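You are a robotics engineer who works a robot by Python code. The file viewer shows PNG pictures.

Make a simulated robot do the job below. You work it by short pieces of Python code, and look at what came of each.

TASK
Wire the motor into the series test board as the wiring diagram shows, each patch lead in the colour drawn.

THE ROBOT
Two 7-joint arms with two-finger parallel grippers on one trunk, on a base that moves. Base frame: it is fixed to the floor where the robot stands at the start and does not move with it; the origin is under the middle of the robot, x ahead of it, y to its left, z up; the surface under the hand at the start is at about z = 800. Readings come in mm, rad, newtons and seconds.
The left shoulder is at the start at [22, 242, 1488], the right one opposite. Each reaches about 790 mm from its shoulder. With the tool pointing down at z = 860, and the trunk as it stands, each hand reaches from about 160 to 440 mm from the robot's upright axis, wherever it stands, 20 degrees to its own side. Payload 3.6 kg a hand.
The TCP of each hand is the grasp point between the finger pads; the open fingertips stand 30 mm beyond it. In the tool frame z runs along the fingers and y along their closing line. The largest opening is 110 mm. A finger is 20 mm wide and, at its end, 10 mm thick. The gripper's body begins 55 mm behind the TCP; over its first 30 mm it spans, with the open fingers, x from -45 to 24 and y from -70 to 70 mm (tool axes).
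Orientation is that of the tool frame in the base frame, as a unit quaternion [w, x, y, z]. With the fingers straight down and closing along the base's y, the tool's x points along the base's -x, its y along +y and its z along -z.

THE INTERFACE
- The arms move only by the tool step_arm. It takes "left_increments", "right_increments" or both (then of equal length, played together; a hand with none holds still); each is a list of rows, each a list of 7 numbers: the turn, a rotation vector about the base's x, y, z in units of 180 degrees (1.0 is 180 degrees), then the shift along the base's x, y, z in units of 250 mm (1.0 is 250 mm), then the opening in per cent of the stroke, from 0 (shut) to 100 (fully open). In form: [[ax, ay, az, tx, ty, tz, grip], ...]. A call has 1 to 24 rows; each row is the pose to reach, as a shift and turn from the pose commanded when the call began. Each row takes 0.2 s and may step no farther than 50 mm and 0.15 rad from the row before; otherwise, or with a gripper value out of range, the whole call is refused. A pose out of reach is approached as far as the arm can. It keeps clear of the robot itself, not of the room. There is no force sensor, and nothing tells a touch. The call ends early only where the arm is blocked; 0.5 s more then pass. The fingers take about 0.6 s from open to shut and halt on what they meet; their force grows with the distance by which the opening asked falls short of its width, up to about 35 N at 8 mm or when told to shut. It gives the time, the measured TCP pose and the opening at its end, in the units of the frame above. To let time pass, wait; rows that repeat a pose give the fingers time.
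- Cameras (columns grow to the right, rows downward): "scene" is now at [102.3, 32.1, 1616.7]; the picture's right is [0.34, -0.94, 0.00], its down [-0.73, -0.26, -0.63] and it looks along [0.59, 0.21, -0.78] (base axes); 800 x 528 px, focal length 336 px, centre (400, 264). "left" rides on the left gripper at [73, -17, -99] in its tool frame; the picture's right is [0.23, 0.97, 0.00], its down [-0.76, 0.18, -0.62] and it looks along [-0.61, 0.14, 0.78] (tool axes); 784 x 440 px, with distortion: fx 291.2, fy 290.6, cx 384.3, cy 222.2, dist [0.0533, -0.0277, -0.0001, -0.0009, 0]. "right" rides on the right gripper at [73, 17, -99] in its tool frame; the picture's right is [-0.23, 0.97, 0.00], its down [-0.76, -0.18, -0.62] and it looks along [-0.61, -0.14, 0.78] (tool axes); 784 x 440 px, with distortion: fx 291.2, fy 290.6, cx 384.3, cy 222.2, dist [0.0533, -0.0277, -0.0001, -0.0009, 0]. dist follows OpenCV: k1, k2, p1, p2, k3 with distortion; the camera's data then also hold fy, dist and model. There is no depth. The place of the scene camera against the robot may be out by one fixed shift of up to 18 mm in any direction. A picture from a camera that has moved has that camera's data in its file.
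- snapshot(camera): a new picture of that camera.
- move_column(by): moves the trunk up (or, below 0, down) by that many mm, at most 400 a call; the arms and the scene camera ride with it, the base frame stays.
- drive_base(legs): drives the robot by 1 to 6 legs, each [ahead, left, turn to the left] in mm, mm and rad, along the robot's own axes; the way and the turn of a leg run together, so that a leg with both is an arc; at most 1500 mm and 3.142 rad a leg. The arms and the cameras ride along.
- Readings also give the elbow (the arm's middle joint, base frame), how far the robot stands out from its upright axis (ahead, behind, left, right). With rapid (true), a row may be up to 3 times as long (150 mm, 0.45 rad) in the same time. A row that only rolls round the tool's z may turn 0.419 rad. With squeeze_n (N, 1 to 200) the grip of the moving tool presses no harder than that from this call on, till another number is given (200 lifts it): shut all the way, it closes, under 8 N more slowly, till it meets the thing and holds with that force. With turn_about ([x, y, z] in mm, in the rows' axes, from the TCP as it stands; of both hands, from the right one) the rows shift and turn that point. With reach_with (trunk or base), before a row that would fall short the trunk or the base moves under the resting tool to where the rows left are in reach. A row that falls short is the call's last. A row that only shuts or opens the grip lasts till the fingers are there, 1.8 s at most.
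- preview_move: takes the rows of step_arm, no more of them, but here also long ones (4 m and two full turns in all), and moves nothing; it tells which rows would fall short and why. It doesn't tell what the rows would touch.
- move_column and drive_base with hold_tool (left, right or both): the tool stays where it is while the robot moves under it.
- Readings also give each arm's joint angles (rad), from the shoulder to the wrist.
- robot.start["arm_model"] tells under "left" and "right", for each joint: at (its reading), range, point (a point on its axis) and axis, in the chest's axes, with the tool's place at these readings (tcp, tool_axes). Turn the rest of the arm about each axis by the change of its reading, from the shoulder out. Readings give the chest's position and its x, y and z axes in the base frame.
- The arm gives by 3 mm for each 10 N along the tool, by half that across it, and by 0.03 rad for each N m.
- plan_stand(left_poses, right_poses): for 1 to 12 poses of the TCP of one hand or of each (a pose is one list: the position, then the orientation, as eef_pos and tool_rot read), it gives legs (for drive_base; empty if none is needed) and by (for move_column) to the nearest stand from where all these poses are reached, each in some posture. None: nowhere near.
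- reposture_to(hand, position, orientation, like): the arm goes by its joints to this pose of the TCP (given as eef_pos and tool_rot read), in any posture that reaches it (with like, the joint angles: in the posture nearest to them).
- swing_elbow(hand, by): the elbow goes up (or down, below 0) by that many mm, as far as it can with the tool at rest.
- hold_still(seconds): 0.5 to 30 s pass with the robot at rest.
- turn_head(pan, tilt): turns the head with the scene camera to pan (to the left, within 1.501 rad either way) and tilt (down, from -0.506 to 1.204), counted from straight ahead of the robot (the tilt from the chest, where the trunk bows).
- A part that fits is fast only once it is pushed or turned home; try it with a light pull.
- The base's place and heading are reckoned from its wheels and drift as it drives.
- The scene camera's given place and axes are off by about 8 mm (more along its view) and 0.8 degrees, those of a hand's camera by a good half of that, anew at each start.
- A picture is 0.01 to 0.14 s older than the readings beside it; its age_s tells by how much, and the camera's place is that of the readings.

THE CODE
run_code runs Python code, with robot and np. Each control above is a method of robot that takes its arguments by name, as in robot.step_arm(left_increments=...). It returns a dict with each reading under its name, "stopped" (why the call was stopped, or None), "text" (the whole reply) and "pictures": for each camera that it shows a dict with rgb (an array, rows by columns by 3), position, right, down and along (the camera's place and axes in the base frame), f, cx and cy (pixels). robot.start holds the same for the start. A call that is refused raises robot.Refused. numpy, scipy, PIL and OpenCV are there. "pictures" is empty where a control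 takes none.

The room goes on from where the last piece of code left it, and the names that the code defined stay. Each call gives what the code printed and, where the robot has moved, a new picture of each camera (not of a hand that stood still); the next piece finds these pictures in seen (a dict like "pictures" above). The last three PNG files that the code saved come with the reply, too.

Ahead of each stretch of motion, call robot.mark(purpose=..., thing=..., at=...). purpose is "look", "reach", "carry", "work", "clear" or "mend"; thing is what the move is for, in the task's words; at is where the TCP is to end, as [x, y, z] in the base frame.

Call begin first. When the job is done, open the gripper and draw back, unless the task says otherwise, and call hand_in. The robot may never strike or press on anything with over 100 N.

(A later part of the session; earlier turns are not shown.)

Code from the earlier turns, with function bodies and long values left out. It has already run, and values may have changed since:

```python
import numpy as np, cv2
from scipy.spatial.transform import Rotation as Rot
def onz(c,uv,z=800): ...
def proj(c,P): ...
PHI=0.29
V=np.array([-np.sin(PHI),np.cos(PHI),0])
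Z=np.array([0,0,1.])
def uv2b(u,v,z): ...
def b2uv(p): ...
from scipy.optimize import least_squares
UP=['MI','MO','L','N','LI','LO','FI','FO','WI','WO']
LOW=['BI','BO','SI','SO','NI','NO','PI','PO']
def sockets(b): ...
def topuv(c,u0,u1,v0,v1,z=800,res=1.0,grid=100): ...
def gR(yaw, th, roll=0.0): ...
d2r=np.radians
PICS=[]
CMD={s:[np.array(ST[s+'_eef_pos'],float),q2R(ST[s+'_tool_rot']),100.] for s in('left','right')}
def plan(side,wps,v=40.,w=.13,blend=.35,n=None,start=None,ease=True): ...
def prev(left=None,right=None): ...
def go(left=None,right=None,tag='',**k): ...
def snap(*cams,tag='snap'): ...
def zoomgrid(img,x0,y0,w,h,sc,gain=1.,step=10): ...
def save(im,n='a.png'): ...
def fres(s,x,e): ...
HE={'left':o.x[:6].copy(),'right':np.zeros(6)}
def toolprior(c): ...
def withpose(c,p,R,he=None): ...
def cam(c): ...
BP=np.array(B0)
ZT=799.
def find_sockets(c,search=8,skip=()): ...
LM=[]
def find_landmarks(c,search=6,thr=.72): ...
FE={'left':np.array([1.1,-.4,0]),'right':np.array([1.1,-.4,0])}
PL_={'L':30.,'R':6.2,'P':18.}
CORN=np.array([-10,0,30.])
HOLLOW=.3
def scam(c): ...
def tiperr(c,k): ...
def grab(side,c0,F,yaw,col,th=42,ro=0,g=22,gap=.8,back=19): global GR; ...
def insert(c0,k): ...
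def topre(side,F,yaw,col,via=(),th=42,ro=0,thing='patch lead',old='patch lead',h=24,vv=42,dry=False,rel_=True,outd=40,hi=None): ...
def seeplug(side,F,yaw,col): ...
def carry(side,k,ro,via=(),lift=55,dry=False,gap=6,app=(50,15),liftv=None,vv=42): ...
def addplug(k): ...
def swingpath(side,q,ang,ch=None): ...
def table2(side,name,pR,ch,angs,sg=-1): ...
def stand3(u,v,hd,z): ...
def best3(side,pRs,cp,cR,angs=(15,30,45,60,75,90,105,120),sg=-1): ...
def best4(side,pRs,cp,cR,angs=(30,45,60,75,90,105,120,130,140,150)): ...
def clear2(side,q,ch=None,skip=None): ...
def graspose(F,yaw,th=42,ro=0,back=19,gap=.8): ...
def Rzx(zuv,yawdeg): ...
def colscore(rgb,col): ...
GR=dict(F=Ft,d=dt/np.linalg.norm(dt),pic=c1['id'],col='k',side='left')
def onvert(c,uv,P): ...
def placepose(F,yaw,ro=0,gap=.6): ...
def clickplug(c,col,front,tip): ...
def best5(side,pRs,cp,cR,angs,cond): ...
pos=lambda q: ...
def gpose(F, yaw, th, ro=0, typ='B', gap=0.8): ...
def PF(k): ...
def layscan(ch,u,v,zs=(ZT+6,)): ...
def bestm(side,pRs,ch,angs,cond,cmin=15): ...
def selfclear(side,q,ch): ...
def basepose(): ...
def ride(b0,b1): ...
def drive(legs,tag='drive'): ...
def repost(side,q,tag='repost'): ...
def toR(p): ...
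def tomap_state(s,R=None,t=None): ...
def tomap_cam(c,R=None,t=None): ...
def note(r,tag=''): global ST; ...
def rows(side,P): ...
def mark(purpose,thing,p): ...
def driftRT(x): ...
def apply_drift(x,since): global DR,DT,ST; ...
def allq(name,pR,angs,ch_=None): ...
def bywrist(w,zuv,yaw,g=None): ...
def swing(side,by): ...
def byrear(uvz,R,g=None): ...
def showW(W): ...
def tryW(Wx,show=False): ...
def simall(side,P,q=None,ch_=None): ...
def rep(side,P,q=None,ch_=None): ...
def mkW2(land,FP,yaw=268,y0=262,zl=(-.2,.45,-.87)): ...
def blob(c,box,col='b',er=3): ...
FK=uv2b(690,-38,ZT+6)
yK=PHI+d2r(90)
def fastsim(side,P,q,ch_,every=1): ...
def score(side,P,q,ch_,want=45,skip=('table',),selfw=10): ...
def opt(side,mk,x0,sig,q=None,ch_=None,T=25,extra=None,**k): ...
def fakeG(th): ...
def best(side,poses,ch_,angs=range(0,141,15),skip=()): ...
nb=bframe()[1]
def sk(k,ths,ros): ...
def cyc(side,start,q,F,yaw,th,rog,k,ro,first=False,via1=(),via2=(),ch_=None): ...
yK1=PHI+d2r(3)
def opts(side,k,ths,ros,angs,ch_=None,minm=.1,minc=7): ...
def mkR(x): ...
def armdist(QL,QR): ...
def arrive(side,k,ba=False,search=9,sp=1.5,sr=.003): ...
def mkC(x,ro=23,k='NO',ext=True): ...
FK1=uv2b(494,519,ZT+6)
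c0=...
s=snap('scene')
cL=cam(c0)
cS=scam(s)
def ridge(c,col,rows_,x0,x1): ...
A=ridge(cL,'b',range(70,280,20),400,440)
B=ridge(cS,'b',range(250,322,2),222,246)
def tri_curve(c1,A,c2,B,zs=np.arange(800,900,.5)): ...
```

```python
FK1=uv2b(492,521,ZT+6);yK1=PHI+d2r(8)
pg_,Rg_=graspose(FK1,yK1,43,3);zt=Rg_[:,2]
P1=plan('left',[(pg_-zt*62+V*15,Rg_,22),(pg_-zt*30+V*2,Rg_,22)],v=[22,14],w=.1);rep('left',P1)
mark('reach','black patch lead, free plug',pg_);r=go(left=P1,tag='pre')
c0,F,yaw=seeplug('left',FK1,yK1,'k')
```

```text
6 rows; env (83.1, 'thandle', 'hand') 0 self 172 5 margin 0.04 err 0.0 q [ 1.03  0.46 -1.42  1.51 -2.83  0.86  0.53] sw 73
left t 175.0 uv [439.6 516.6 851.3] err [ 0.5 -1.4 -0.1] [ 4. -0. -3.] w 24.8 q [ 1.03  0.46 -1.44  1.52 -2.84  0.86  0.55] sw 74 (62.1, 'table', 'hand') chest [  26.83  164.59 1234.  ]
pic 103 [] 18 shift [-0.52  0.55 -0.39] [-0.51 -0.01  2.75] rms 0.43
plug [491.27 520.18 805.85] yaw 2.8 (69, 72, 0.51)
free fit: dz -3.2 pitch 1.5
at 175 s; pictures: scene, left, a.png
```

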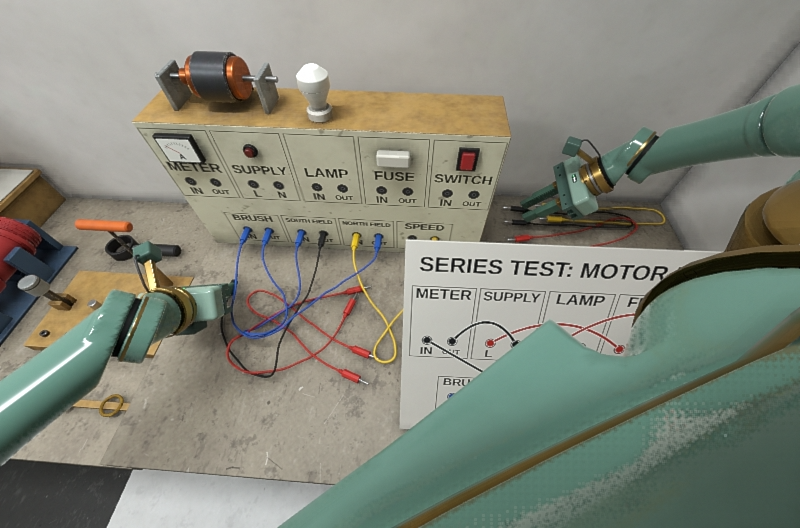

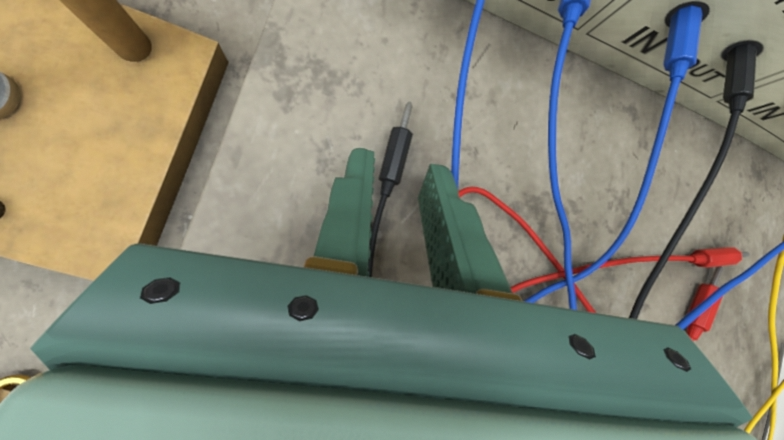

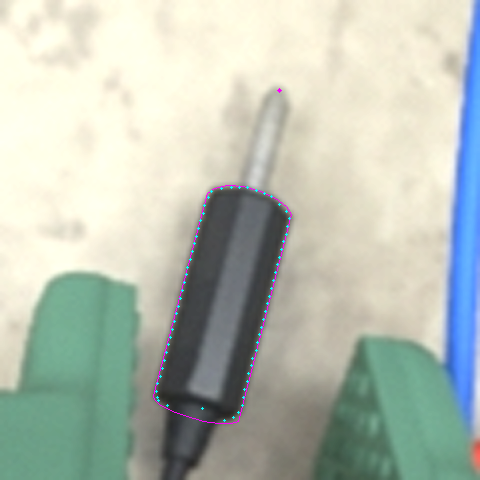

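```python
pg_,Rg_=graspose(F,yaw,43,3,gap=1.6);rep('left',plan('left',[(pg_,Rg_,22)],v=12))
c1=grab('left',c0,F,yaw,'k',th=43,ro=3,gap=1.6)
p0,R0,_=CMD['left']
carry('left','MI',12,liftv=uv2b(-5,30,45),dry=True,app=(40,0))
```

```text
4 rows; env (81.2, 'plugBI', 'hand') 3 self 169 3 margin 0.07 err 0.0 q [ 1.06  0.39 -1.47  1.34 -2.63  0.7   0.4 ] sw 76
left t 176.8 uv [457.7 520.4 830.5] err [-1.5 -0.5 -0.4] [-2. -3. -3.] w 10.9 q [ 1.05  0.39 -1.47  1.34 -2.62  0.69  0.39] sw 76 (40.6, 'table', 'hand') chest [  26.83  164.59 1234.  ]
pic 103 [] 25 shift [-0.49  0.55 -0.38] [-0.45  0.11  2.58]
pic 104 [] 21 shift [-0.16  0.53 -0.38] [-0.    0.29  1.28]
plug moved [-0.2   0.72  0.  ] in tool [ 7.11  0.44 39.39] [0.72 0.1  0.68] (23, 0.36) corner over table 1.2
0 [458. 529. 843.] [ 1.08  0.42 -1.47  1.36 -2.59  0.71  0.37] 77 (54.0, 'table', 'hand')
1 [456. 543. 866.] [ 1.13  0.46 -1.47  1.4  -2.53  0.74  0.33] 79 (73.2, 'thandle', 'hand')
2 [461. 554. 896.] [ 1.19  0.48 -1.47  1.42 -2.41  0.76  0.27] 80 (62.8, 'thandle', 'hand')
3 [472. 560. 934.] [ 1.27  0.48 -1.45  1.41 -2.25  0.8   0.17] 80 (55.3, 'thandle', 'hand')
4 [483. 566. 972.] [ 1.33  0.48 -1.42  1.37 -2.11  0.85  0.06] 80 (54.6, 'thandle', 'hand')
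5 [499. 570. 992.] [ 1.37  0.43 -1.4   1.3  -2.02  0.88 -0.02] 79 (59.9, 'thandle', 'hand')
6 [520. 570. 993.] [ 1.38  0.36 -1.39  1.18 -1.98  0.88 -0.09] 78 (48.6, 'meter', 'hand')
7 [530. 570. 993.] [ 1.38  0.32 -1.38  1.12 -1.96  0.88 -0.12] 77 (39.3, 'meter', 'hand')
sim left 8 rows; worst (39.3, 'meter', 'hand', 7) margin 0.27 err 0.0 q [ 1.38  0.32 -1.38  1.12 -1.96  0.88 -0.12] swivel 77
preview: every row is in reach
at 177 s; pictures: scene, left, a.png
```

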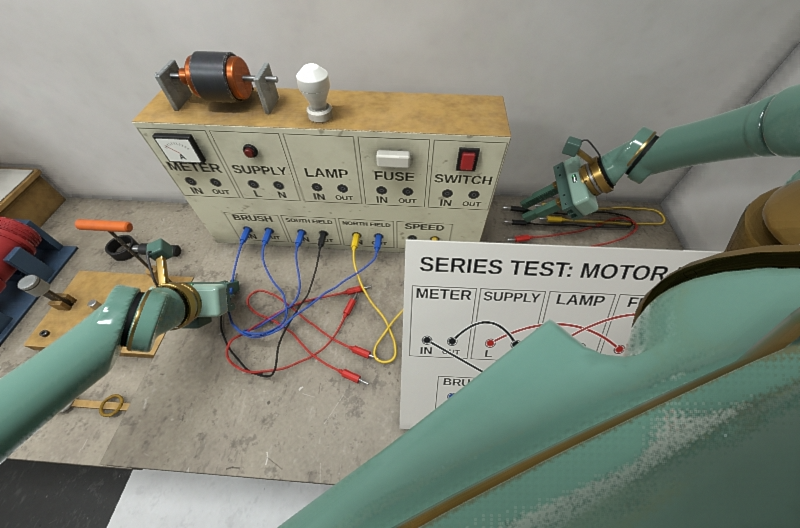

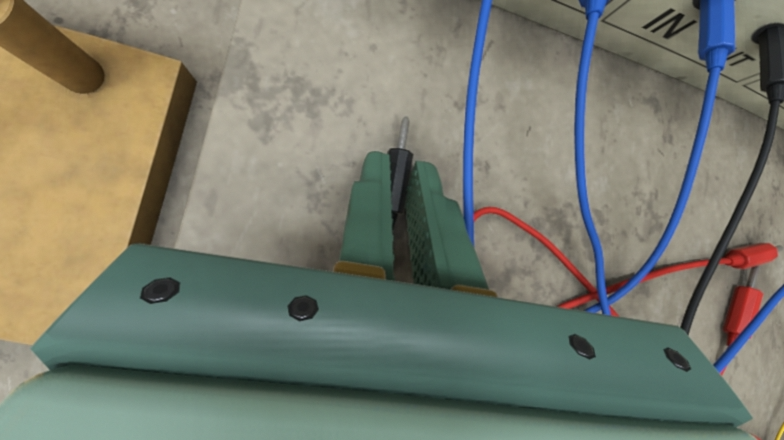

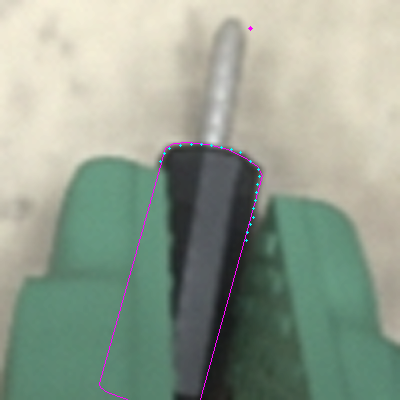

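```python
c0=carry('left','MI',12,liftv=uv2b(-5,30,45),app=(40,0),gap=7,vv=36)
s=snap('scene');save(topuv(scam(s),150,620,150,700,z=806,res=.7),'top.png')
```

```text
sim left 9 rows; worst (40.2, 'meter', 'hand', 8) margin 0.27 err 0.0 q [ 1.38  0.32 -1.38  1.12 -1.96  0.88 -0.12] swivel 77
preview: every row is in reach
left t 179.0 uv [528.8 569.5 992.5] err [ 0.2 -0.7 -0.6] [-0. -2. -3.] w 10.9 q [ 1.37  0.32 -1.36  1.13 -1.98  0.89 -0.12] sw 76 (40.7, 'meter', 'hand') chest [  26.83  164.59 1234.  ]
pic 105 ['MI', 'MO', 'L'] 4 shift [-0.56  0.25 -1.1 ] [-1.73  0.18  1.08] rms 0.30
tip: gap 6.77 dv -0.56 dz -1.38 | yaw -0.2 pitch 0.0 deg
in hand [ 0.08 -0.13 -0.02 -0.01  0.01] at grasp [ 0.2  -0.57 -0.03 -0.11  0.05]
at 180 s; pictures: scene, left, a.png, top.png
```

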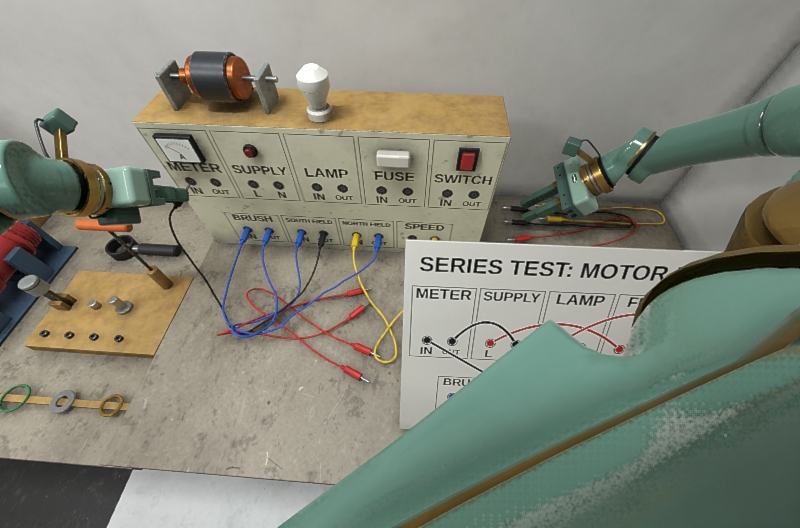

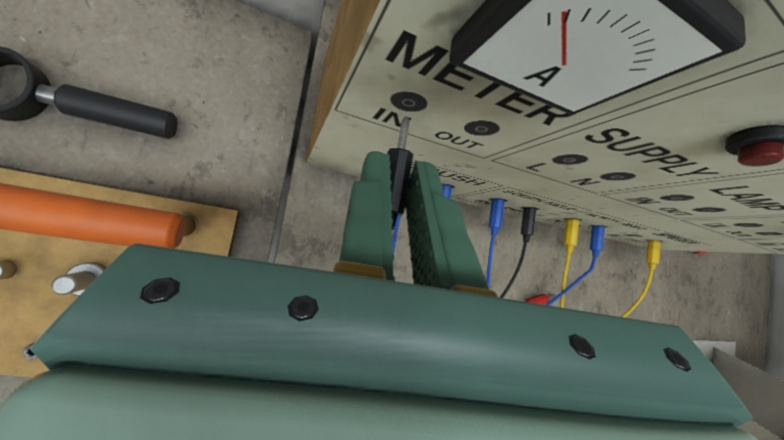

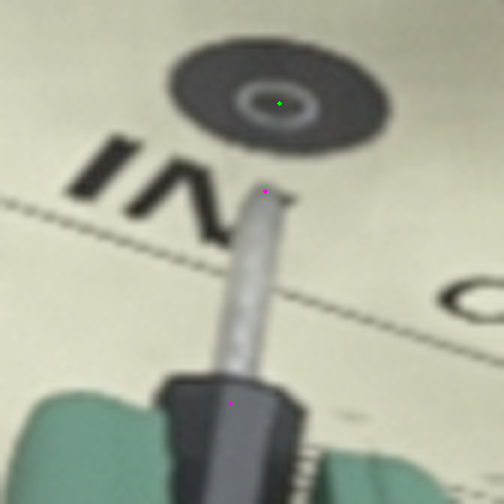

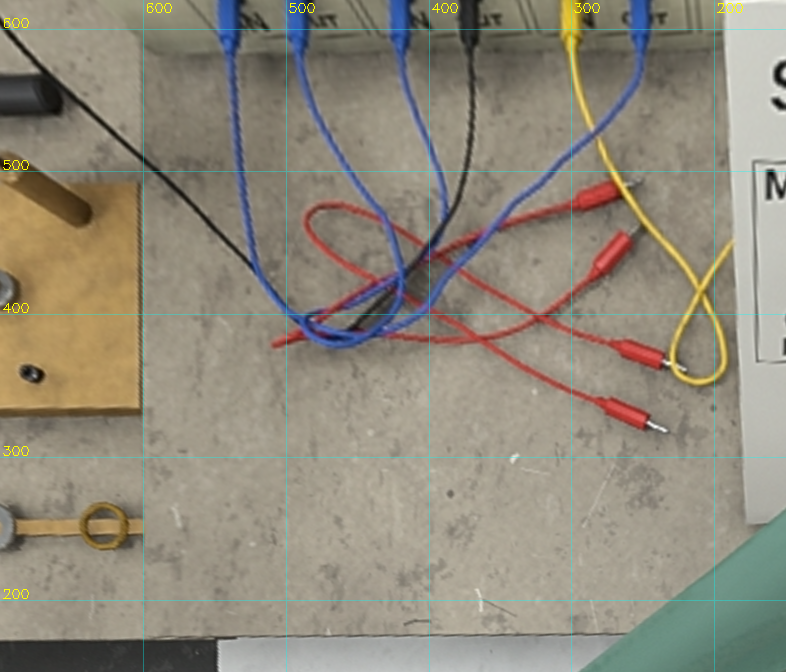

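```python
c1=insert(c0,'MI')
s=snap('scene');save(topuv(scam(s),300,620,180,620,z=815,res=.45),'top.png')
```

```text
left t 180.9 uv [539.3 570.6 993.2] err [-0.6 -0.5 -1.3] [-1.  2. -3.] w 10.9 q [ 1.38  0.28 -1.36  1.05 -1.96  0.9  -0.17] sw 76 (29.6, 'meter', 'hand') chest [  26.83  164.69 1233.9 ]
pic 107 ['MO'] 3 shift [ 0.63  0.23 -0.24] [-0.72 -0.31  0.59] rms 0.40
tip: gap -4.63 dv -0.08 dz -0.32 | yaw -0.1 pitch -0.2 deg
in hand [ 0.1   1.46 -0.03  0.16 -0.1 ]
left t 182.4 uv [553.2 569.8 993. ] err [-3.8 -2.5 -1.5] [-4.  8. -5.] w 10.9 q [ 1.4   0.21 -1.35  0.93 -1.92  0.91 -0.24] sw 75 (13.7, 'meter', 'hand') chest [  27.81  166.11 1235.  ]
pic 108 [] 2 shift [ 0.09  0.01 -0.01] [ 0.   -0.11  0.76] rms 0.25
tip: gap -17.95 dv -0.32 dz -0.20 | yaw -0.2 pitch -0.5 deg
left t 183.1 uv [553.  569.8 992.8] err [ 0.8 -1.1 -1.7] [ 0.  2. -5.] w 10.9 q [ 1.39  0.22 -1.35  0.96 -1.93  0.9  -0.22] sw 75 (16.6, 'meter', 'hand') chest [  27.22  165.3  1235.1 ]
pic 109 [] 2 shift [0.13 0.42 0.29] [-0.2  -0.37  1.28] rms 0.55
tip: gap -18.27 dv -0.62 dz -0.55 | yaw -0.2 pitch -0.1 deg
in hand [ 1.29 -0.72  0.13 -0.11  0.05]
at 184 s; pictures: scene, left, a.png, top.png
```

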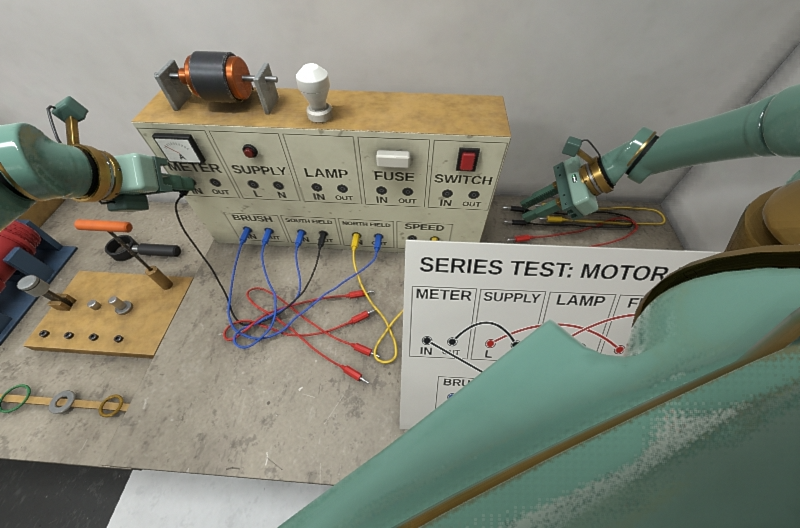

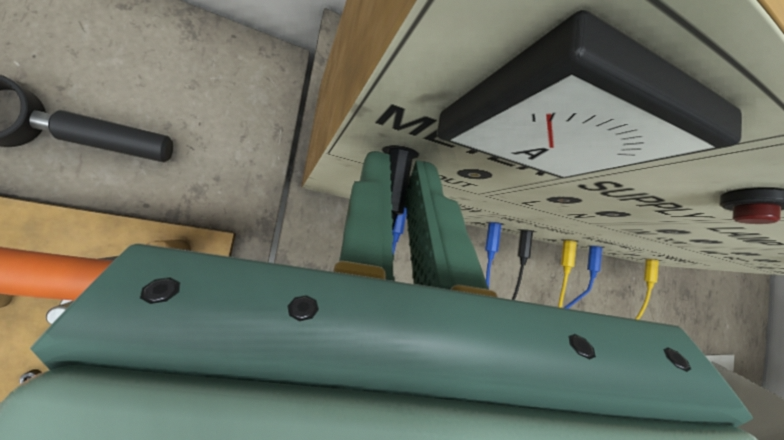

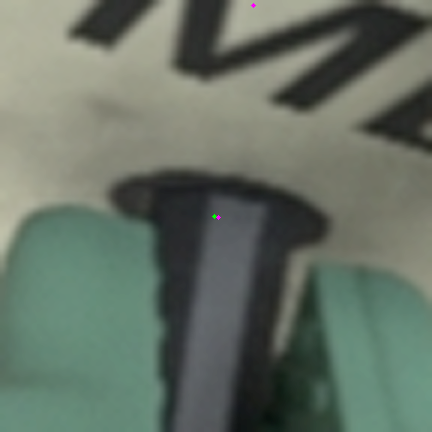

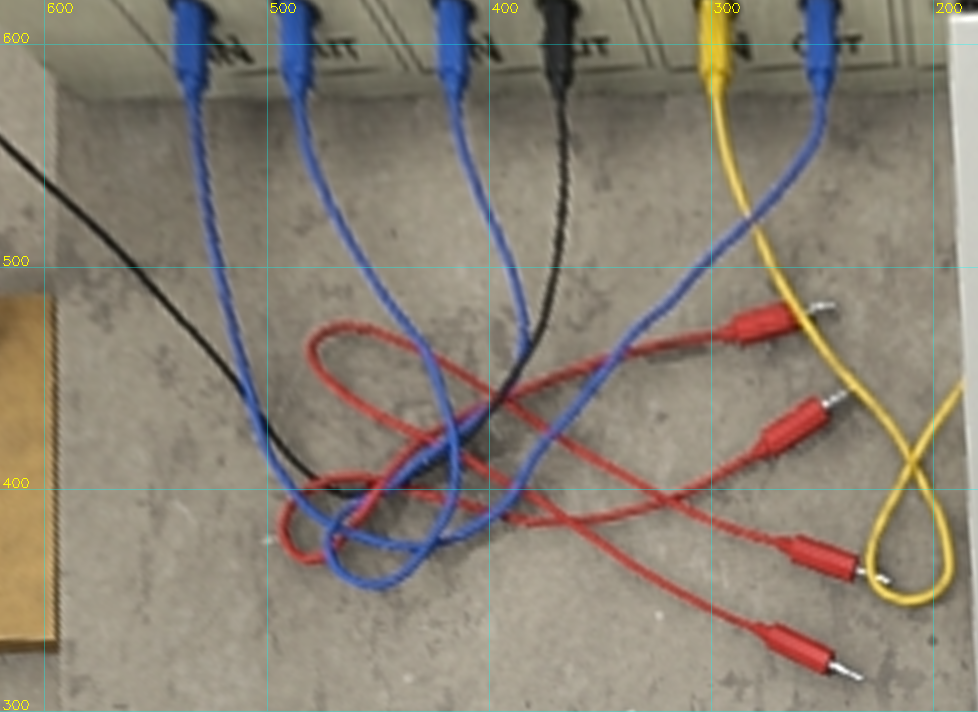

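```python
addplug('MI')
print(HE,HOLLOW,CORN,PL_)
print([(p_['id'],p_['tag'],b2uv(np.array(p_['position'])).round().tolist()) for p_ in PICS if p_['cam']=='right'])
```

```text
{'left': array([-7.82, -4.51,  5.48,  0.01, -0.  ,  0.  ]), 'right': array([-0.67,  6.  , -5.25,  0.  , -0.  , -0.01])} 0.3 [-10.   0.  30.] {'L': 29.9, 'R': 6.2, 'P': 18.0}
[(1, 'start', [309.0, -268.0, 1222.0]), (9, 'snap', [288.0, -203.0, 1148.0]), (57, 'snap', [560.0, -83.0, 1388.0]), (60, 'snap', [502.0, 441.0, 1389.0]), (61, 'snap', [631.0, -262.0, 1157.0]), (62, 'snap', [586.0, -315.0, 921.0]), (63, 'snap', [585.0, -315.0, 898.0]), (65, 'snap', [585.0, -315.0, 898.0]), (68, 'snap', [585.0, -315.0, 898.0]), (72, 'snap', [297.0, 216.0, 1531.0]), (74, 'snap', [257.0, 182.0, 1430.0]), (84, 'snap', [204.0, 285.0, 897.0])]
at 184 s; pictures: none, as the robot has not moved
```

```python
ims=[]
for i in (57,61,9):
    im=topuv(cam(PICS[i]),590,780,-400,-100,z=803,res=.3,grid=0);ims.append(np.clip(im.astype(float)*1.4,0,255).astype(np.uint8))
save(ims[0],'p0.png');save(ims[1],'p1.png');save(ims[2],'p2.png')
```

```text
at 184 s; pictures: p0.png, p1.png, p2.png
```

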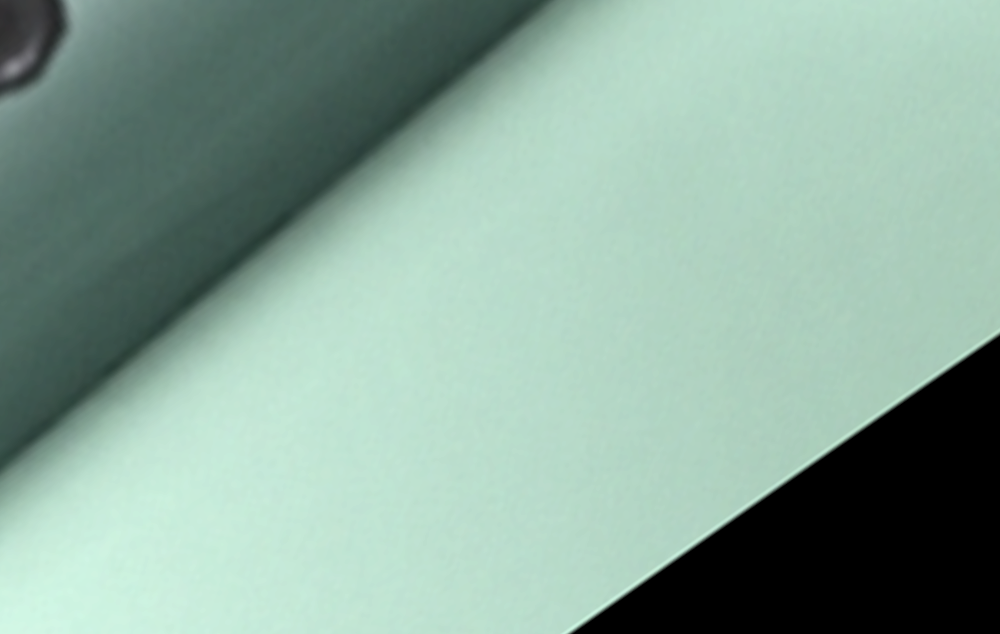

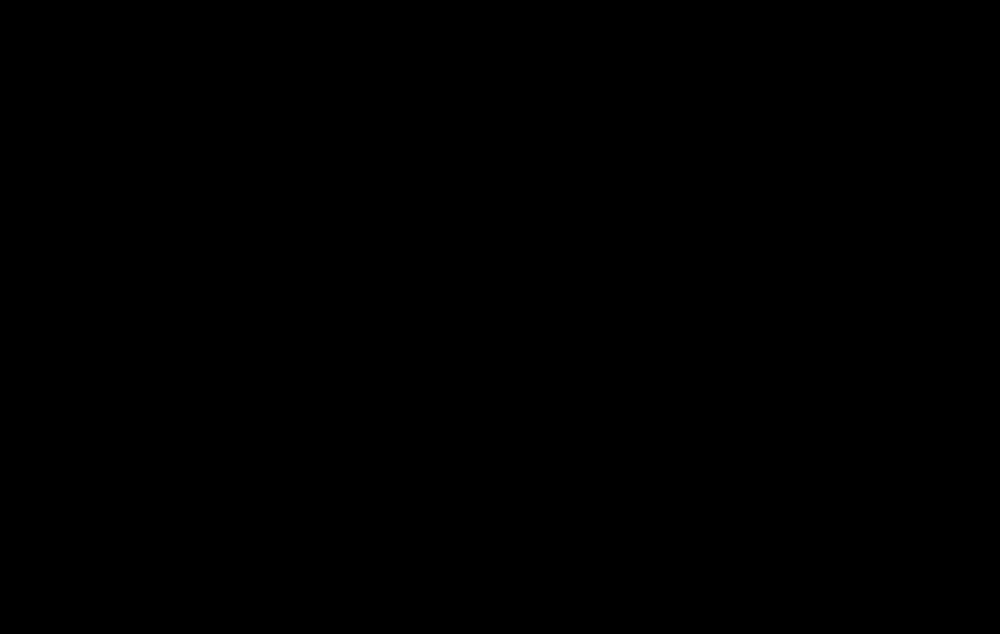

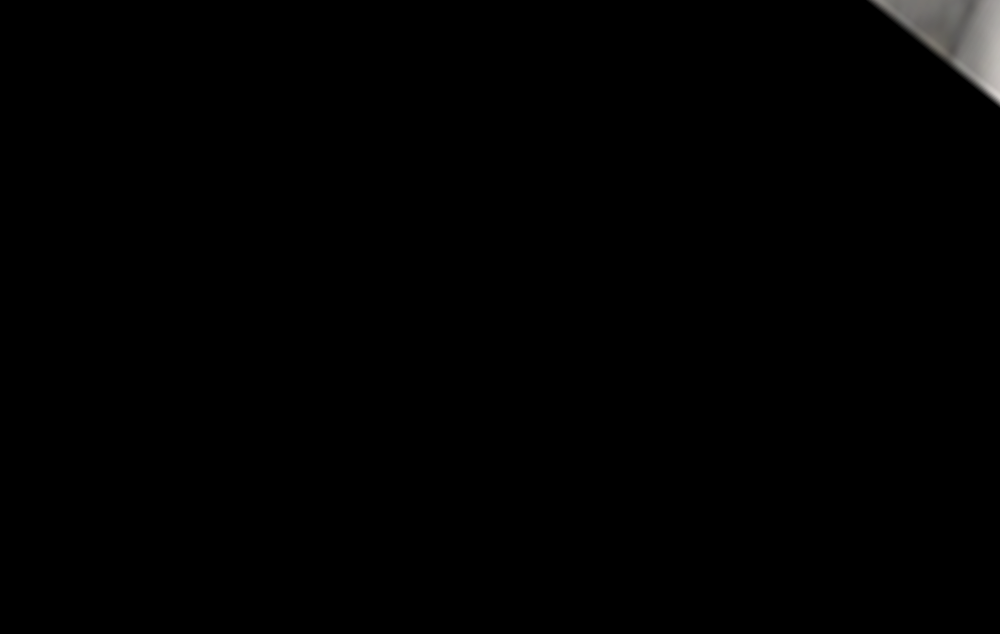

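```python
print([(p_['id'],round(p_['st']['t']),b2uv(np.array(p_['position'])).round().tolist(),proj(scam(p_),uv2b(700,-280,803)).round().tolist()) for p_ in PICS if p_['cam']=='scene'])
ids=[p_['id'] for p_ in PICS if p_['cam']=='scene' and p_['id']>=64 and p_['st']['t']<127]
ims=[topuv(scam(PICS[i]),610,780,-400,-100,z=803,res=.3,grid=0).astype(float) for i in ids]
save(np.clip(np.mean(ims,0)*1.5,0,255).astype(np.uint8),'p0.png')
ims=[]
for i in (61,62,63):ims.append(PICS[i]['rgb'])
save(np.vstack(ims[:2]),'p1.png')
```

```text
[(0, 0, [107.0, 2.0, 1617.0], [503.0, 281.0]), (4, 2, [107.0, 2.0, 1616.0], [504.0, 281.0]), (6, 7, [107.0, 1.0, 1616.0], [503.0, 281.0]), (8, 11, [152.0, -12.0, 1361.0], [527.0, 232.0]), (18, 21, [153.0, -12.0, 1361.0], [527.0, 232.0]), (25, 32, [154.0, -13.0, 1360.0], [527.0, 232.0]), (32, 45, [152.0, -12.0, 1361.0], [527.0, 232.0]), (41, 68, [153.0, -12.0, 1361.0], [527.0, 232.0]), (43, 68, [152.0, -12.0, 1361.0], [527.0, 232.0]), (44, 78, [153.0, -12.0, 1359.0], [527.0, 231.0]), (53, 94, [153.0, -12.0, 1359.0], [527.0, 231.0]), (54, 96, [197.0, 117.0, 1359.0], [590.0, 248.0]), (56, 101, [196.0, 116.0, 1361.0], [589.0, 248.0]), (58, 106, [178.0, 172.0, 1355.0], [621.0, 225.0]), (64, 116, [178.0, 171.0, 1355.0], [621.0, 225.0]), (67, 116, [178.0, 171.0, 1355.0], [621.0, 225.0]), (69, 116, [178.0, 171.0, 1355.0], [621.0, 225.0]), (70, 123, [178.0, 172.0, 1354.0], [622.0, 225.0]), (71, 123, [178.0, 172.0, 1354.0], [622.0, 225.0]), (73, 131, [178.0, 171.0, 1355.0], [621.0, 225.0]), (75, 131, [178.0, 172.0, 1355.0], [621.0, 225.0]), (76, 131, [178.0, 172.0, 1355.0], [621.0, 225.0]), (77, 131, [178.0, 172.0, 1355.0], [621.0, 225.0]), (78, 131, [178.0, 172.0, 1355.0], [621.0, 225.0]), (79, 131, [178.0, 172.0, 1355.0], [621.0, 225.0]), (80, 131, [178.0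, 172.0, 1355.0], [621.0, 225.0]), (81, 131, [178.0, 172.0, 1355.0], [621.0, 225.0]), (82, 131, [178.0, 172.0, 1355.0], [621.0, 225.0]), (83, 139, [178.0, 172.0, 1354.0], [621.0, 225.0]), (85, 148, [178.0, 171.0, 1355.0], [621.0, 225.0]), (93, 157, [179.0, 172.0, 1354.0], [621.0, 225.0]), (100, 170, [179.0, 172.0, 1354.0], [621.0, 225.0]), (102, 173, [178.0, 171.0, 1356.0], [621.0, 225.0]), (106, 179, [178.0, 171.0, 1356.0], [621.0, 225.0]), (110, 183, [179.0, 171.0, 1356.0], [621.0, 225.0])]
at 184 s; pictures: p0.png, p1.png
```

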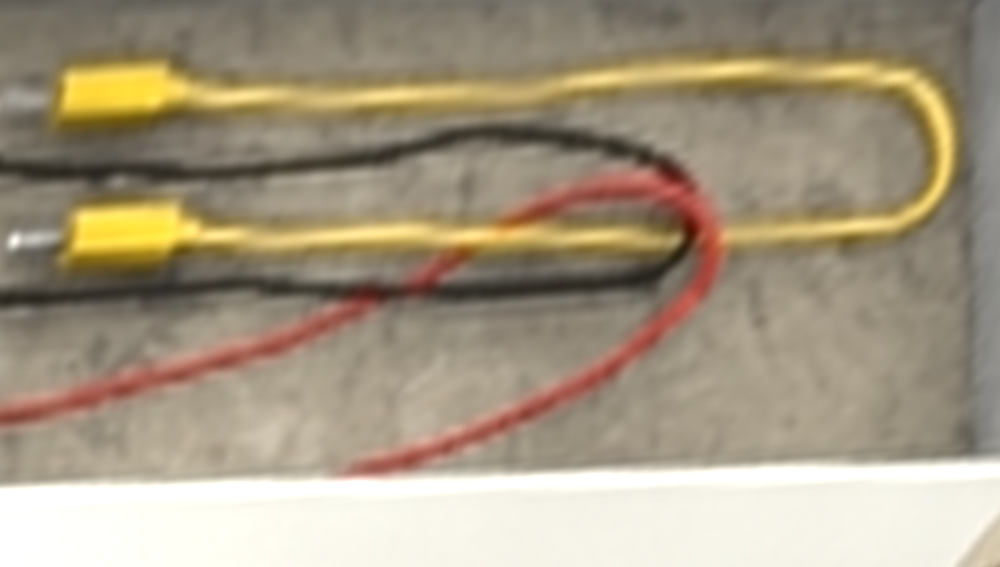

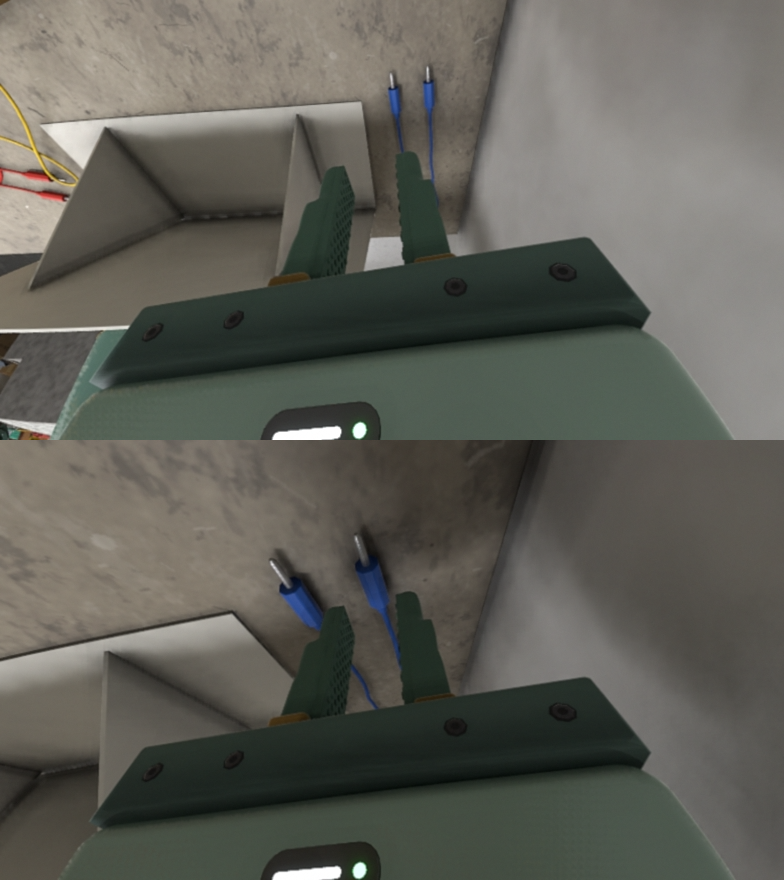

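```python
def bundleR(ids,verbose=True):
    side='right';own=[j for j,l in enumerate(LM) if PICS[l['home']]['cam']=='right'];cnt={}
    for i in ids:
        for j in PICS[i].get('lm',{}):cnt[j]=cnt.get(j,0)+1
    js=[j for j in own if cnt.get(j,0)>1];pri=[toolprior(PICS[i]) for i in ids];n=len(ids);S=sockets(BP);G=12
    def f(x):
        r=[fres(side,x[:6],x[6:9]),x[:3]/6,x[3:6]/.007,(x[6:9]-FE['left'])/[.15,.15,.25],x[9:12]/[1,1,.002]]
        L=dict(zip(js,np.c_[x[G+6*n:].reshape(-1,2),np.full(len(js),ZT)]));Rd,td=driftRT(x[9:12])
        for a,i in enumerate(ids):
            d=x[G+6*a:G+6*a+6];p_,R_=pri[a][0]+d[:3],Rot.from_rotvec(d[3:]).as_matrix()@pri[a][1];p_,R_=Rd@p_+td,Rd@R_
            c=withpose(PICS[i],p_,R_,x[:6]);ks=list(PICS[i].get('sk',{}));ls=[j for j in PICS[i].get('lm',{}) if j in L or j not in own]
            r+=[d[:3]/.7,d[3:]/.0015]
            if ks:r.append(((proj(c,[S[k]+nb*HOLLOW for k in ks])-[PICS[i]['sk'][k] for k in ks])/.2).ravel())
            if ls:r.append(((proj(c,[L.get(j,LM[j]['P']) for j in ls])-[PICS[i]['lm'][j] for j in ls])/np.array([.25 if j in L else .5 for j in ls])[:,None]).ravel())
        return np.concatenate(r)
    x0=np.r_[HE[side],FE['left'],np.zeros(3+6*n),np.array([LM[j]['P'][:2] for j in js]).ravel()]
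    o=least_squares(f,x0,loss='soft_l1',f_scale=2,x_scale='jac',max_nfev=15);x=o.x;sd=np.sqrt(np.diag(np.linalg.inv(o.jac.T@o.jac)))
    HE[side]=x[:6].copy();FE[side]=x[6:9].copy();Rd,td=driftRT(x[9:12])
    for a,i in enumerate(ids):
        d=x[G+6*a:G+6*a+6];PICS[i]['fit']=(Rd@(pri[a][0]+d[:3])+td,Rd@Rot.from_rotvec(d[3:]).as_matrix()@pri[a][1])
        if verbose:print(i,list(PICS[i].get('sk',{})),len(PICS[i].get('lm',{})),d[:3],d[3:]*1000)
    for j in own:
        if j in js:LM[j]['P']=np.r_[x[G+6*n+2*js.index(j):][:2],ZT]
        elif LM[j]['home'] in ids:LM[j]['P']=onz(cam(PICS[LM[j]['home']]),LM[j]['uv'],ZT)
    print('HE',x[:3],x[3:6]*1000,'sd',sd[:3],sd[3:6]*1000,'FE',x[6:9],'drift',x[9:11],x[11]*1000,'rms %.2f'%np.sqrt(np.mean(o.fun**2)))
print(FE,HE['right']*[1,1,1,1000,1000,1000],HE['left']*[1,1,1,1000,1000,1000])
for i in (60,61,62,63,72,74,84):
    PICS[i].pop('fit',None);c=cam(PICS[i]);PICS[i]['sk']=find_sockets(c,9);PICS[i]['lm']=find_landmarks(c,8);print(i,list(PICS[i]['sk']),len(PICS[i]['lm']),{k:(proj(c,sockets(BP)[k])-uv).round(1).tolist() for k,uv in PICS[i]['sk'].items()})
```

```text
{'left': array([ 1.04, -0.47, -0.61]), 'right': array([ 0.95, -0.24, -0.61])} [-0.67  6.   -5.25  1.54 -1.92 -6.87] [-7.82 -4.51  5.48  5.13 -0.1   3.21]
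60 [] 0 {}
61 [] 8 {}
62 [] 18 {}
63 [] 12 {}
72 ['WO'] 0 {'WO': [5.3, 0.4]}
74 ['L', 'N', 'LI', 'LO'] 0 {'L': [5.5, 2.2], 'N': [6.2, 2.2], 'LI': [7.4, 2.4], 'LO': [7.9, 2.4]}
84 ['BI'] 11 {'BI': [1.7, -0.6]}
at 184 s; pictures: none, as the robot has not moved
```

```python
IDR=[61,62,63,72,74,84]
bundleR(IDR)
for i in (72,74,84):
    c=cam(PICS[i]);PICS[i]['sk']=find_sockets(c,6);PICS[i]['lm']=find_landmarks(c,5);print(i,list(PICS[i]['sk']),len(PICS[i]['lm']),{k:(proj(c,sockets(BP)[k])-uv).round(1).tolist() for k,uv in PICS[i]['sk'].items()})
bundleR(IDR)
ims=[]
for i in (72,74):
    c=cam(PICS[i]);im=cv2.resize(c['rgb'][0:290,0:330],None,fx=2.4,fy=2.4,interpolation=cv2.INTER_CUBIC)
    for k in UP+LOW:
        uv=(proj(c,sockets(BP)[k])+.5)*2.4-.5;cv2.circle(im,tuple(int(round(a)) for a in uv),2,(0,255,0),-1)
    ims.append(im)
save(np.hstack(ims),'p0.png')
```

```text
61 [] 8 [-3.26 -1.17  1.21] [-3.32  5.37  1.53]
62 [] 18 [-0.44  0.07  0.52] [1.38 0.63 0.9 ]
63 [] 12 [-0.91 -0.    0.62] [0.74 0.88 0.76]
72 ['WO'] 0 [0.51 1.79 0.36] [ 2.99 -0.93  3.1 ]
74 ['L', 'N', 'LI', 'LO'] 0 [-4.74  1.85  0.41] [3.47 2.56 6.31]
84 ['BI'] 11 [ 0.94 -0.21 -0.04] [-2.1   0.42  0.22]
HE [-0.69  5.96 -5.34] [ 0.93 -1.59 -7.44] sd [0.42 0.36 0.46] [2.48 2.29 1.65] FE [ 1.   -0.39 -0.65] drift [-0.2   0.02] -0.2986806604736261 rms 4.42
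72 ['FO', 'WI', 'WO'] 0 {'FO': [1.1, 1.0], 'WI': [1.1, 0.5], 'WO': [1.0, 0.1]}
74 ['MI', 'MO', 'L', 'N', 'LI', 'LO', 'BI'] 0 {'MI': [-1.6, 0.9], 'MO': [-1.7, 0.7], 'L': [-1.8, 0.5], 'N': [-1.8, 0.2], 'LI': [-1.7, -0.1], 'LO': [-1.5, -0.4], 'BI': [-0.7, 1.1]}
84 ['BI'] 10 {'BI': [2.2, -0.4]}
61 [] 8 [-2.56 -1.26  1.79] [-2.99  4.55  1.81]
62 [] 18 [-0.18  0.06  0.52] [1.25 1.51 0.79]
63 [] 12 [-0.74 -0.01  0.73] [-0.26 -0.7   0.19]
72 ['FO', 'WI', 'WO'] 0 [0.7  2.21 0.75] [ 3.41 -1.2   3.78]
74 ['MI', 'MO', 'L', 'N', 'LI', 'LO', 'BI'] 0 [-1.86  2.07 -0.45] [4.5  2.82 4.7 ]
84 ['BI'] 10 [ 1.14 -0.32 -0.09] [-3.29  1.    1.31]
HE [-0.72  5.91 -5.36] [ 0.17 -1.33 -7.44] sd [0.38 0.34 0.45] [2.24 2.1  1.55] FE [ 0.97 -0.39 -0.81] drift [-0.19  0.01] -0.07759388187210006 rms 1.44
at 184 s; pictures: p0.png
```

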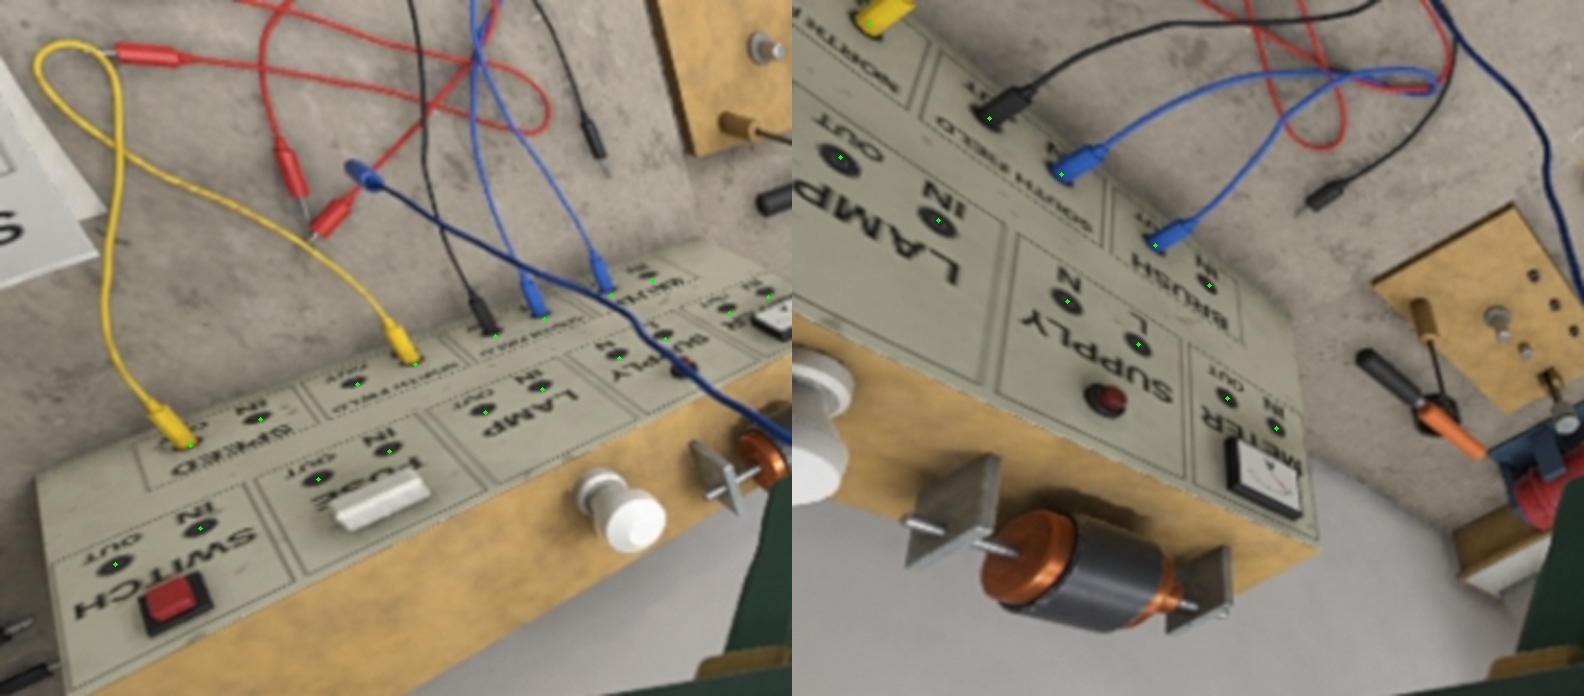

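```python
from scipy.optimize._numdiff import approx_derivative
def gn(f,x,n=7,fs=2.5):
    x=np.array(x,float)
    for it in range(n):
        r=f(x);J=approx_derivative(f,x,method='2-point',abs_step=1e-5,f0=r);w=1/np.sqrt(1+(r/fs)**2) if it>1 else np.ones(len(r))
        H=(J*w[:,None]**2).T@J+1e-6*np.eye(len(x));x=x-np.linalg.solve(H,J.T@(w*w*r))
    return x,f(x),np.sqrt(np.diag(np.linalg.inv(H)))
def bundleR(ids,verbose=True):
    side='right';own=[j for j,l in enumerate(LM) if PICS[l['home']]['cam']=='right'];cnt={}
    for i in ids:
        for j in PICS[i].get('lm',{}):cnt[j]=cnt.get(j,0)+1
    js=[j for j in own if cnt.get(j,0)>1];pri=[toolprior(PICS[i]) for i in ids];n=len(ids);S=sockets(BP);G=12
    def f(x):
        r=[fres(side,x[:6],x[6:9]),x[:3]/6,x[3:6]/.007,(x[6:9]-FE['left'])/[.15,.15,.25],x[9:12]/[1,1,.002]]
        L=dict(zip(js,np.c_[x[G+6*n:].reshape(-1,2),np.full(len(js),ZT)]));Rd,td=driftRT(x[9:12])
        for a,i in enumerate(ids):
            d=x[G+6*a:G+6*a+6];p_,R_=pri[a][0]+d[:3],Rot.from_rotvec(d[3:]).as_matrix()@pri[a][1];p_,R_=Rd@p_+td,Rd@R_
            c=withpose(PICS[i],p_,R_,x[:6]);ks=list(PICS[i].get('sk',{}));ls=[j for j in PICS[i].get('lm',{}) if j in L or j not in own]
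            r+=[d[:3]/.7,d[3:]/.0015]
            if ks:r.append(((proj(c,[S[k]+nb*HOLLOW for k in ks])-[PICS[i]['sk'][k] for k in ks])/.2).ravel())
            if ls:r.append(((proj(c,[L.get(j,LM[j]['P']) for j in ls])-[PICS[i]['lm'][j] for j in ls])/np.array([.25 if j in L else .5 for j in ls])[:,None]).ravel())
        return np.concatenate(r)
    x,r,sd=gn(f,np.r_[HE[side],FE['left'],np.zeros(3+6*n),np.array([LM[j]['P'][:2] for j in js]).ravel()])
    HE[side]=x[:6].copy();FE[side]=x[6:9].copy();Rd,td=driftRT(x[9:12])
    for a,i in enumerate(ids):
        d=x[G+6*a:G+6*a+6];PICS[i]['fit']=(Rd@(pri[a][0]+d[:3])+td,Rd@Rot.from_rotvec(d[3:]).as_matrix()@pri[a][1])
        if verbose:print(i,list(PICS[i].get('sk',{})),len(PICS[i].get('lm',{})),d[:3],d[3:]*1000)
    for j in own:
        if j in js:LM[j]['P']=np.r_[x[G+6*n+2*js.index(j):][:2],ZT]
        elif LM[j]['home'] in ids:LM[j]['P']=onz(cam(PICS[LM[j]['home']]),LM[j]['uv'],ZT)
    print('HE',x[:3],x[3:6]*1000,'sd',sd[:3],sd[3:6]*1000,'FE',x[6:9],'drift',x[9:11],x[11]*1000,'rms %.2f'%np.sqrt(np.mean(r**2)),'out',(np.abs(r)>4).sum())
bundleR(IDR,False)
for i in (72,74,84):
    c=cam(PICS[i]);PICS[i]['sk']=find_sockets(c,5);PICS[i]['lm']=find_landmarks(c,4)
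bundleR(IDR)
c0,F,yaw=seeplug('right',FK,yK,'k')
```

```text
HE [ 1.36  4.39 -4.83] [-9.92  9.77 -0.97] sd [0.28 0.26 0.4 ] [1.36 1.55 1.2 ] FE [ 1.   -0.25 -0.65] drift [ 0.77 -0.02] 0.6874722581925484 rms 0.52 out 0
61 [] 8 [-0.46  0.01  0.03] [-0.02  0.51  0.03]
62 [] 18 [ 0.6   0.2  -0.18] [0.39 0.05 0.39]
63 [] 12 [-0.11 -0.21  0.2 ] [-0.28 -0.05 -0.56]
72 ['MI', 'MO', 'L', 'N', 'LI', 'LO', 'FI', 'FO', 'WI', 'WO', 'BI', 'NO', 'PI'] 0 [-0.   -0.05 -0.26] [ 0.01  0.22 -1.09]
74 ['MI', 'MO', 'L', 'N', 'LI', 'LO', 'BI'] 0 [-0.17  0.06 -0.02] [ 0.29 -0.01  0.16]
84 ['BI'] 10 [ 0.59 -0.04  0.53] [-0.83  0.43  1.24]
HE [ 1.43  4.35 -4.81] [-10.36  10.08  -0.65] sd [0.26 0.24 0.37] [1.25 1.4  1.15] FE [ 1.   -0.25 -0.66] drift [ 0.81 -0.07] 0.32970160666839715 rms 0.56 out 0
pic 111 [] 0 shift [0. 0. 0.] [0. 0. 0.] rms 0.00
plug [691.68 -35.72 805.85] yaw 91.3 (47, 62, 0.47)
free fit: dz -7.1 pitch -4.3
at 184 s; pictures: a.png
```

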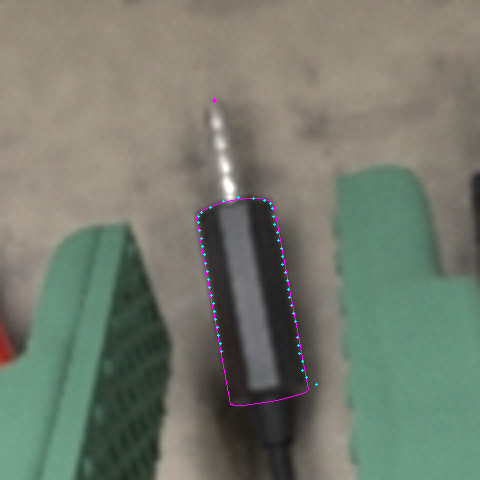

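```python
p,R,g=CMD['left'];Rp=gR(PHI+d2r(-60),d2r(48),d2r(8))
PLp=plan('left',[(p-R[:,2]*45,R,22),(uv2b(170,640,1000),Rp,24)],v=[25,44],w=.14,start=[p,R,22]);QLp=rep('left',PLp);prev(left=PLp)
mark('clear','black plug in METER IN',PLp[-1][0]);go(left=[(p,R,22)],tag='open');r=go(left=PLp,tag='park')
c0,F,yaw=seeplug('right',F,yaw,'k')
pg,Rg=graspose(F,yaw,42,1);Qg=rep('right',plan('right',[(pg,Rg,22)],v=12));print(clear2('right',Qg[-1]))
```

```text
11 rows; env (24.9, 'meter', 'hand') 0 self 195 0 margin 0.67 err 0.0 q [ 1.24  1.17 -1.32  1.53 -1.4   1.71 -2.  ] sw 90
preview: every row is in reach
left t 184.1 uv [552.8 571.7 993.5] err [ 0.1  0.7 -1. ] [-0. -0. -3.] w 23.9 q [ 1.39  0.23 -1.35  0.96 -1.93  0.9  -0.22] sw 75 (17.0, 'meter', 'hand') chest [  27.32  165.5  1235.3 ]
left t 186.8 uv [ 170.6  637.8 1001.2] err [ 1.2 -2.   1.2] [ 3. -3.  1.] w 26.0 q [ 1.23  1.18 -1.3   1.54 -1.4   1.71 -1.99] sw 90 (113.9, 'pump', 'wrist') chest [  27.42  165.6  1235.3 ]
pic 112 [] 0 shift [0. 0. 0.] [0. 0. 0.] rms 0.00
plug [692.16 -36.15 805.85] yaw 91.1 (48, 62, 0.35)
free fit: dz -6.7 pitch -4.5
4 rows; env (27.8, 'wallb', 'wrist') 3 self 335 3 margin 0.46 err 0.0 q [ 1.23  1.36 -2.11  1.06 -0.28  1.02 -2.46] sw 141
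hand wallb 32; wrist wallb 27; fore wallb 57; upper card 71
at 187 s; pictures: scene, left, a.png
```

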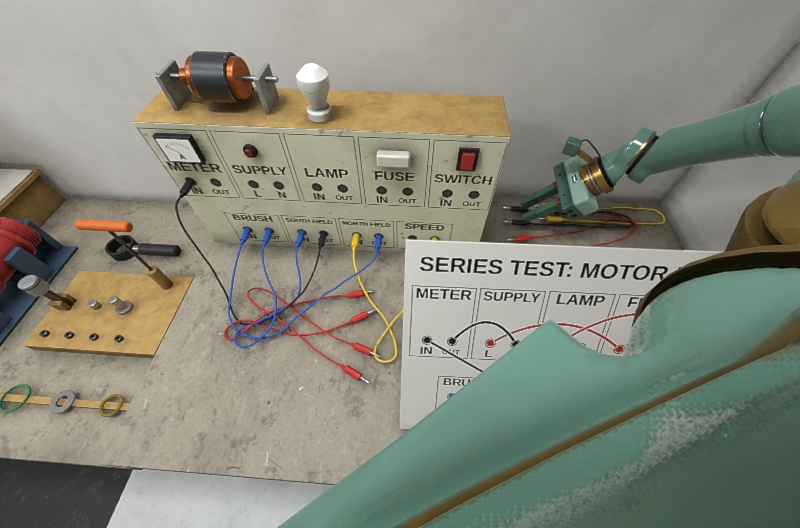

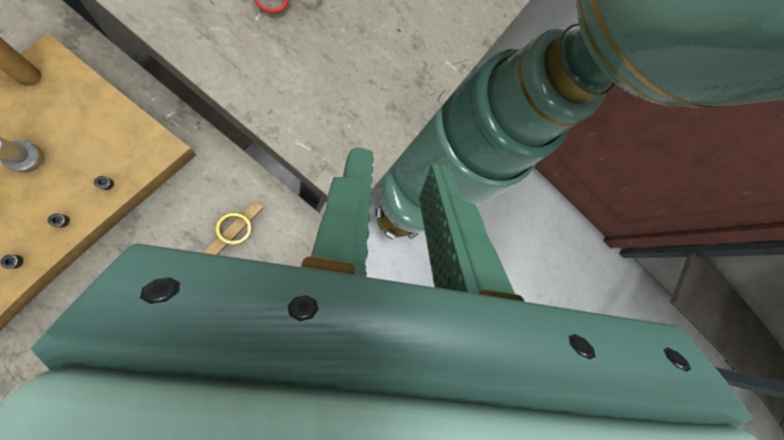

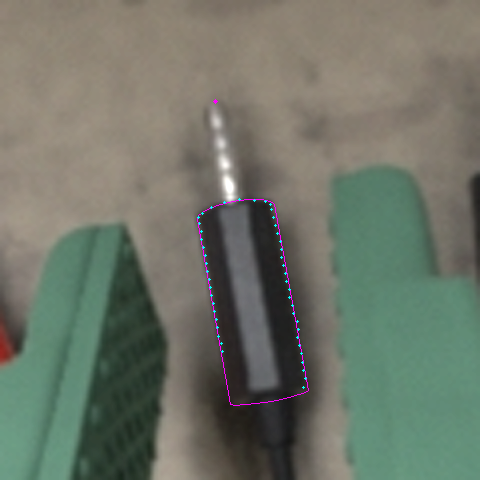

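```python
mark('reach','second black patch lead',pg)
c1=grab('right',c0,F,yaw,'k',th=42,ro=1,gap=1.2)
print(GR)
```

```text
right t 188.5 uv [693.2 -66.5 829.1] err [ 2.6  0.5 -2.1] [2. 1. 5.] w 10.7 q [ 1.22  1.37 -2.09  1.06 -0.29  1.02 -2.46] sw 140 (27.6, 'wallb', 'wrist') chest [  27.32  165.5  1235.3 ]
pic 112 [] 23 shift [0.09 0.15 0.17] [ 0.8  -0.74  0.95]
pic 113 [] 20 shift [-0.09 -0.15 -0.19] [-0.73  0.97 -0.96]
plug moved [0.28 0.44 0.  ] in tool [ 7.11 -0.12 38.13] [ 0.74 -0.03  0.67] (22, 0.72) corner over table 0.5
{'F': array([ 7.11,  0.  , 38.13]), 'd': array([0.74, 0.  , 0.67]), 'pic': 113, 'col': 'k', 'side': 'right'}
at 189 s; pictures: scene, right, a.png
```

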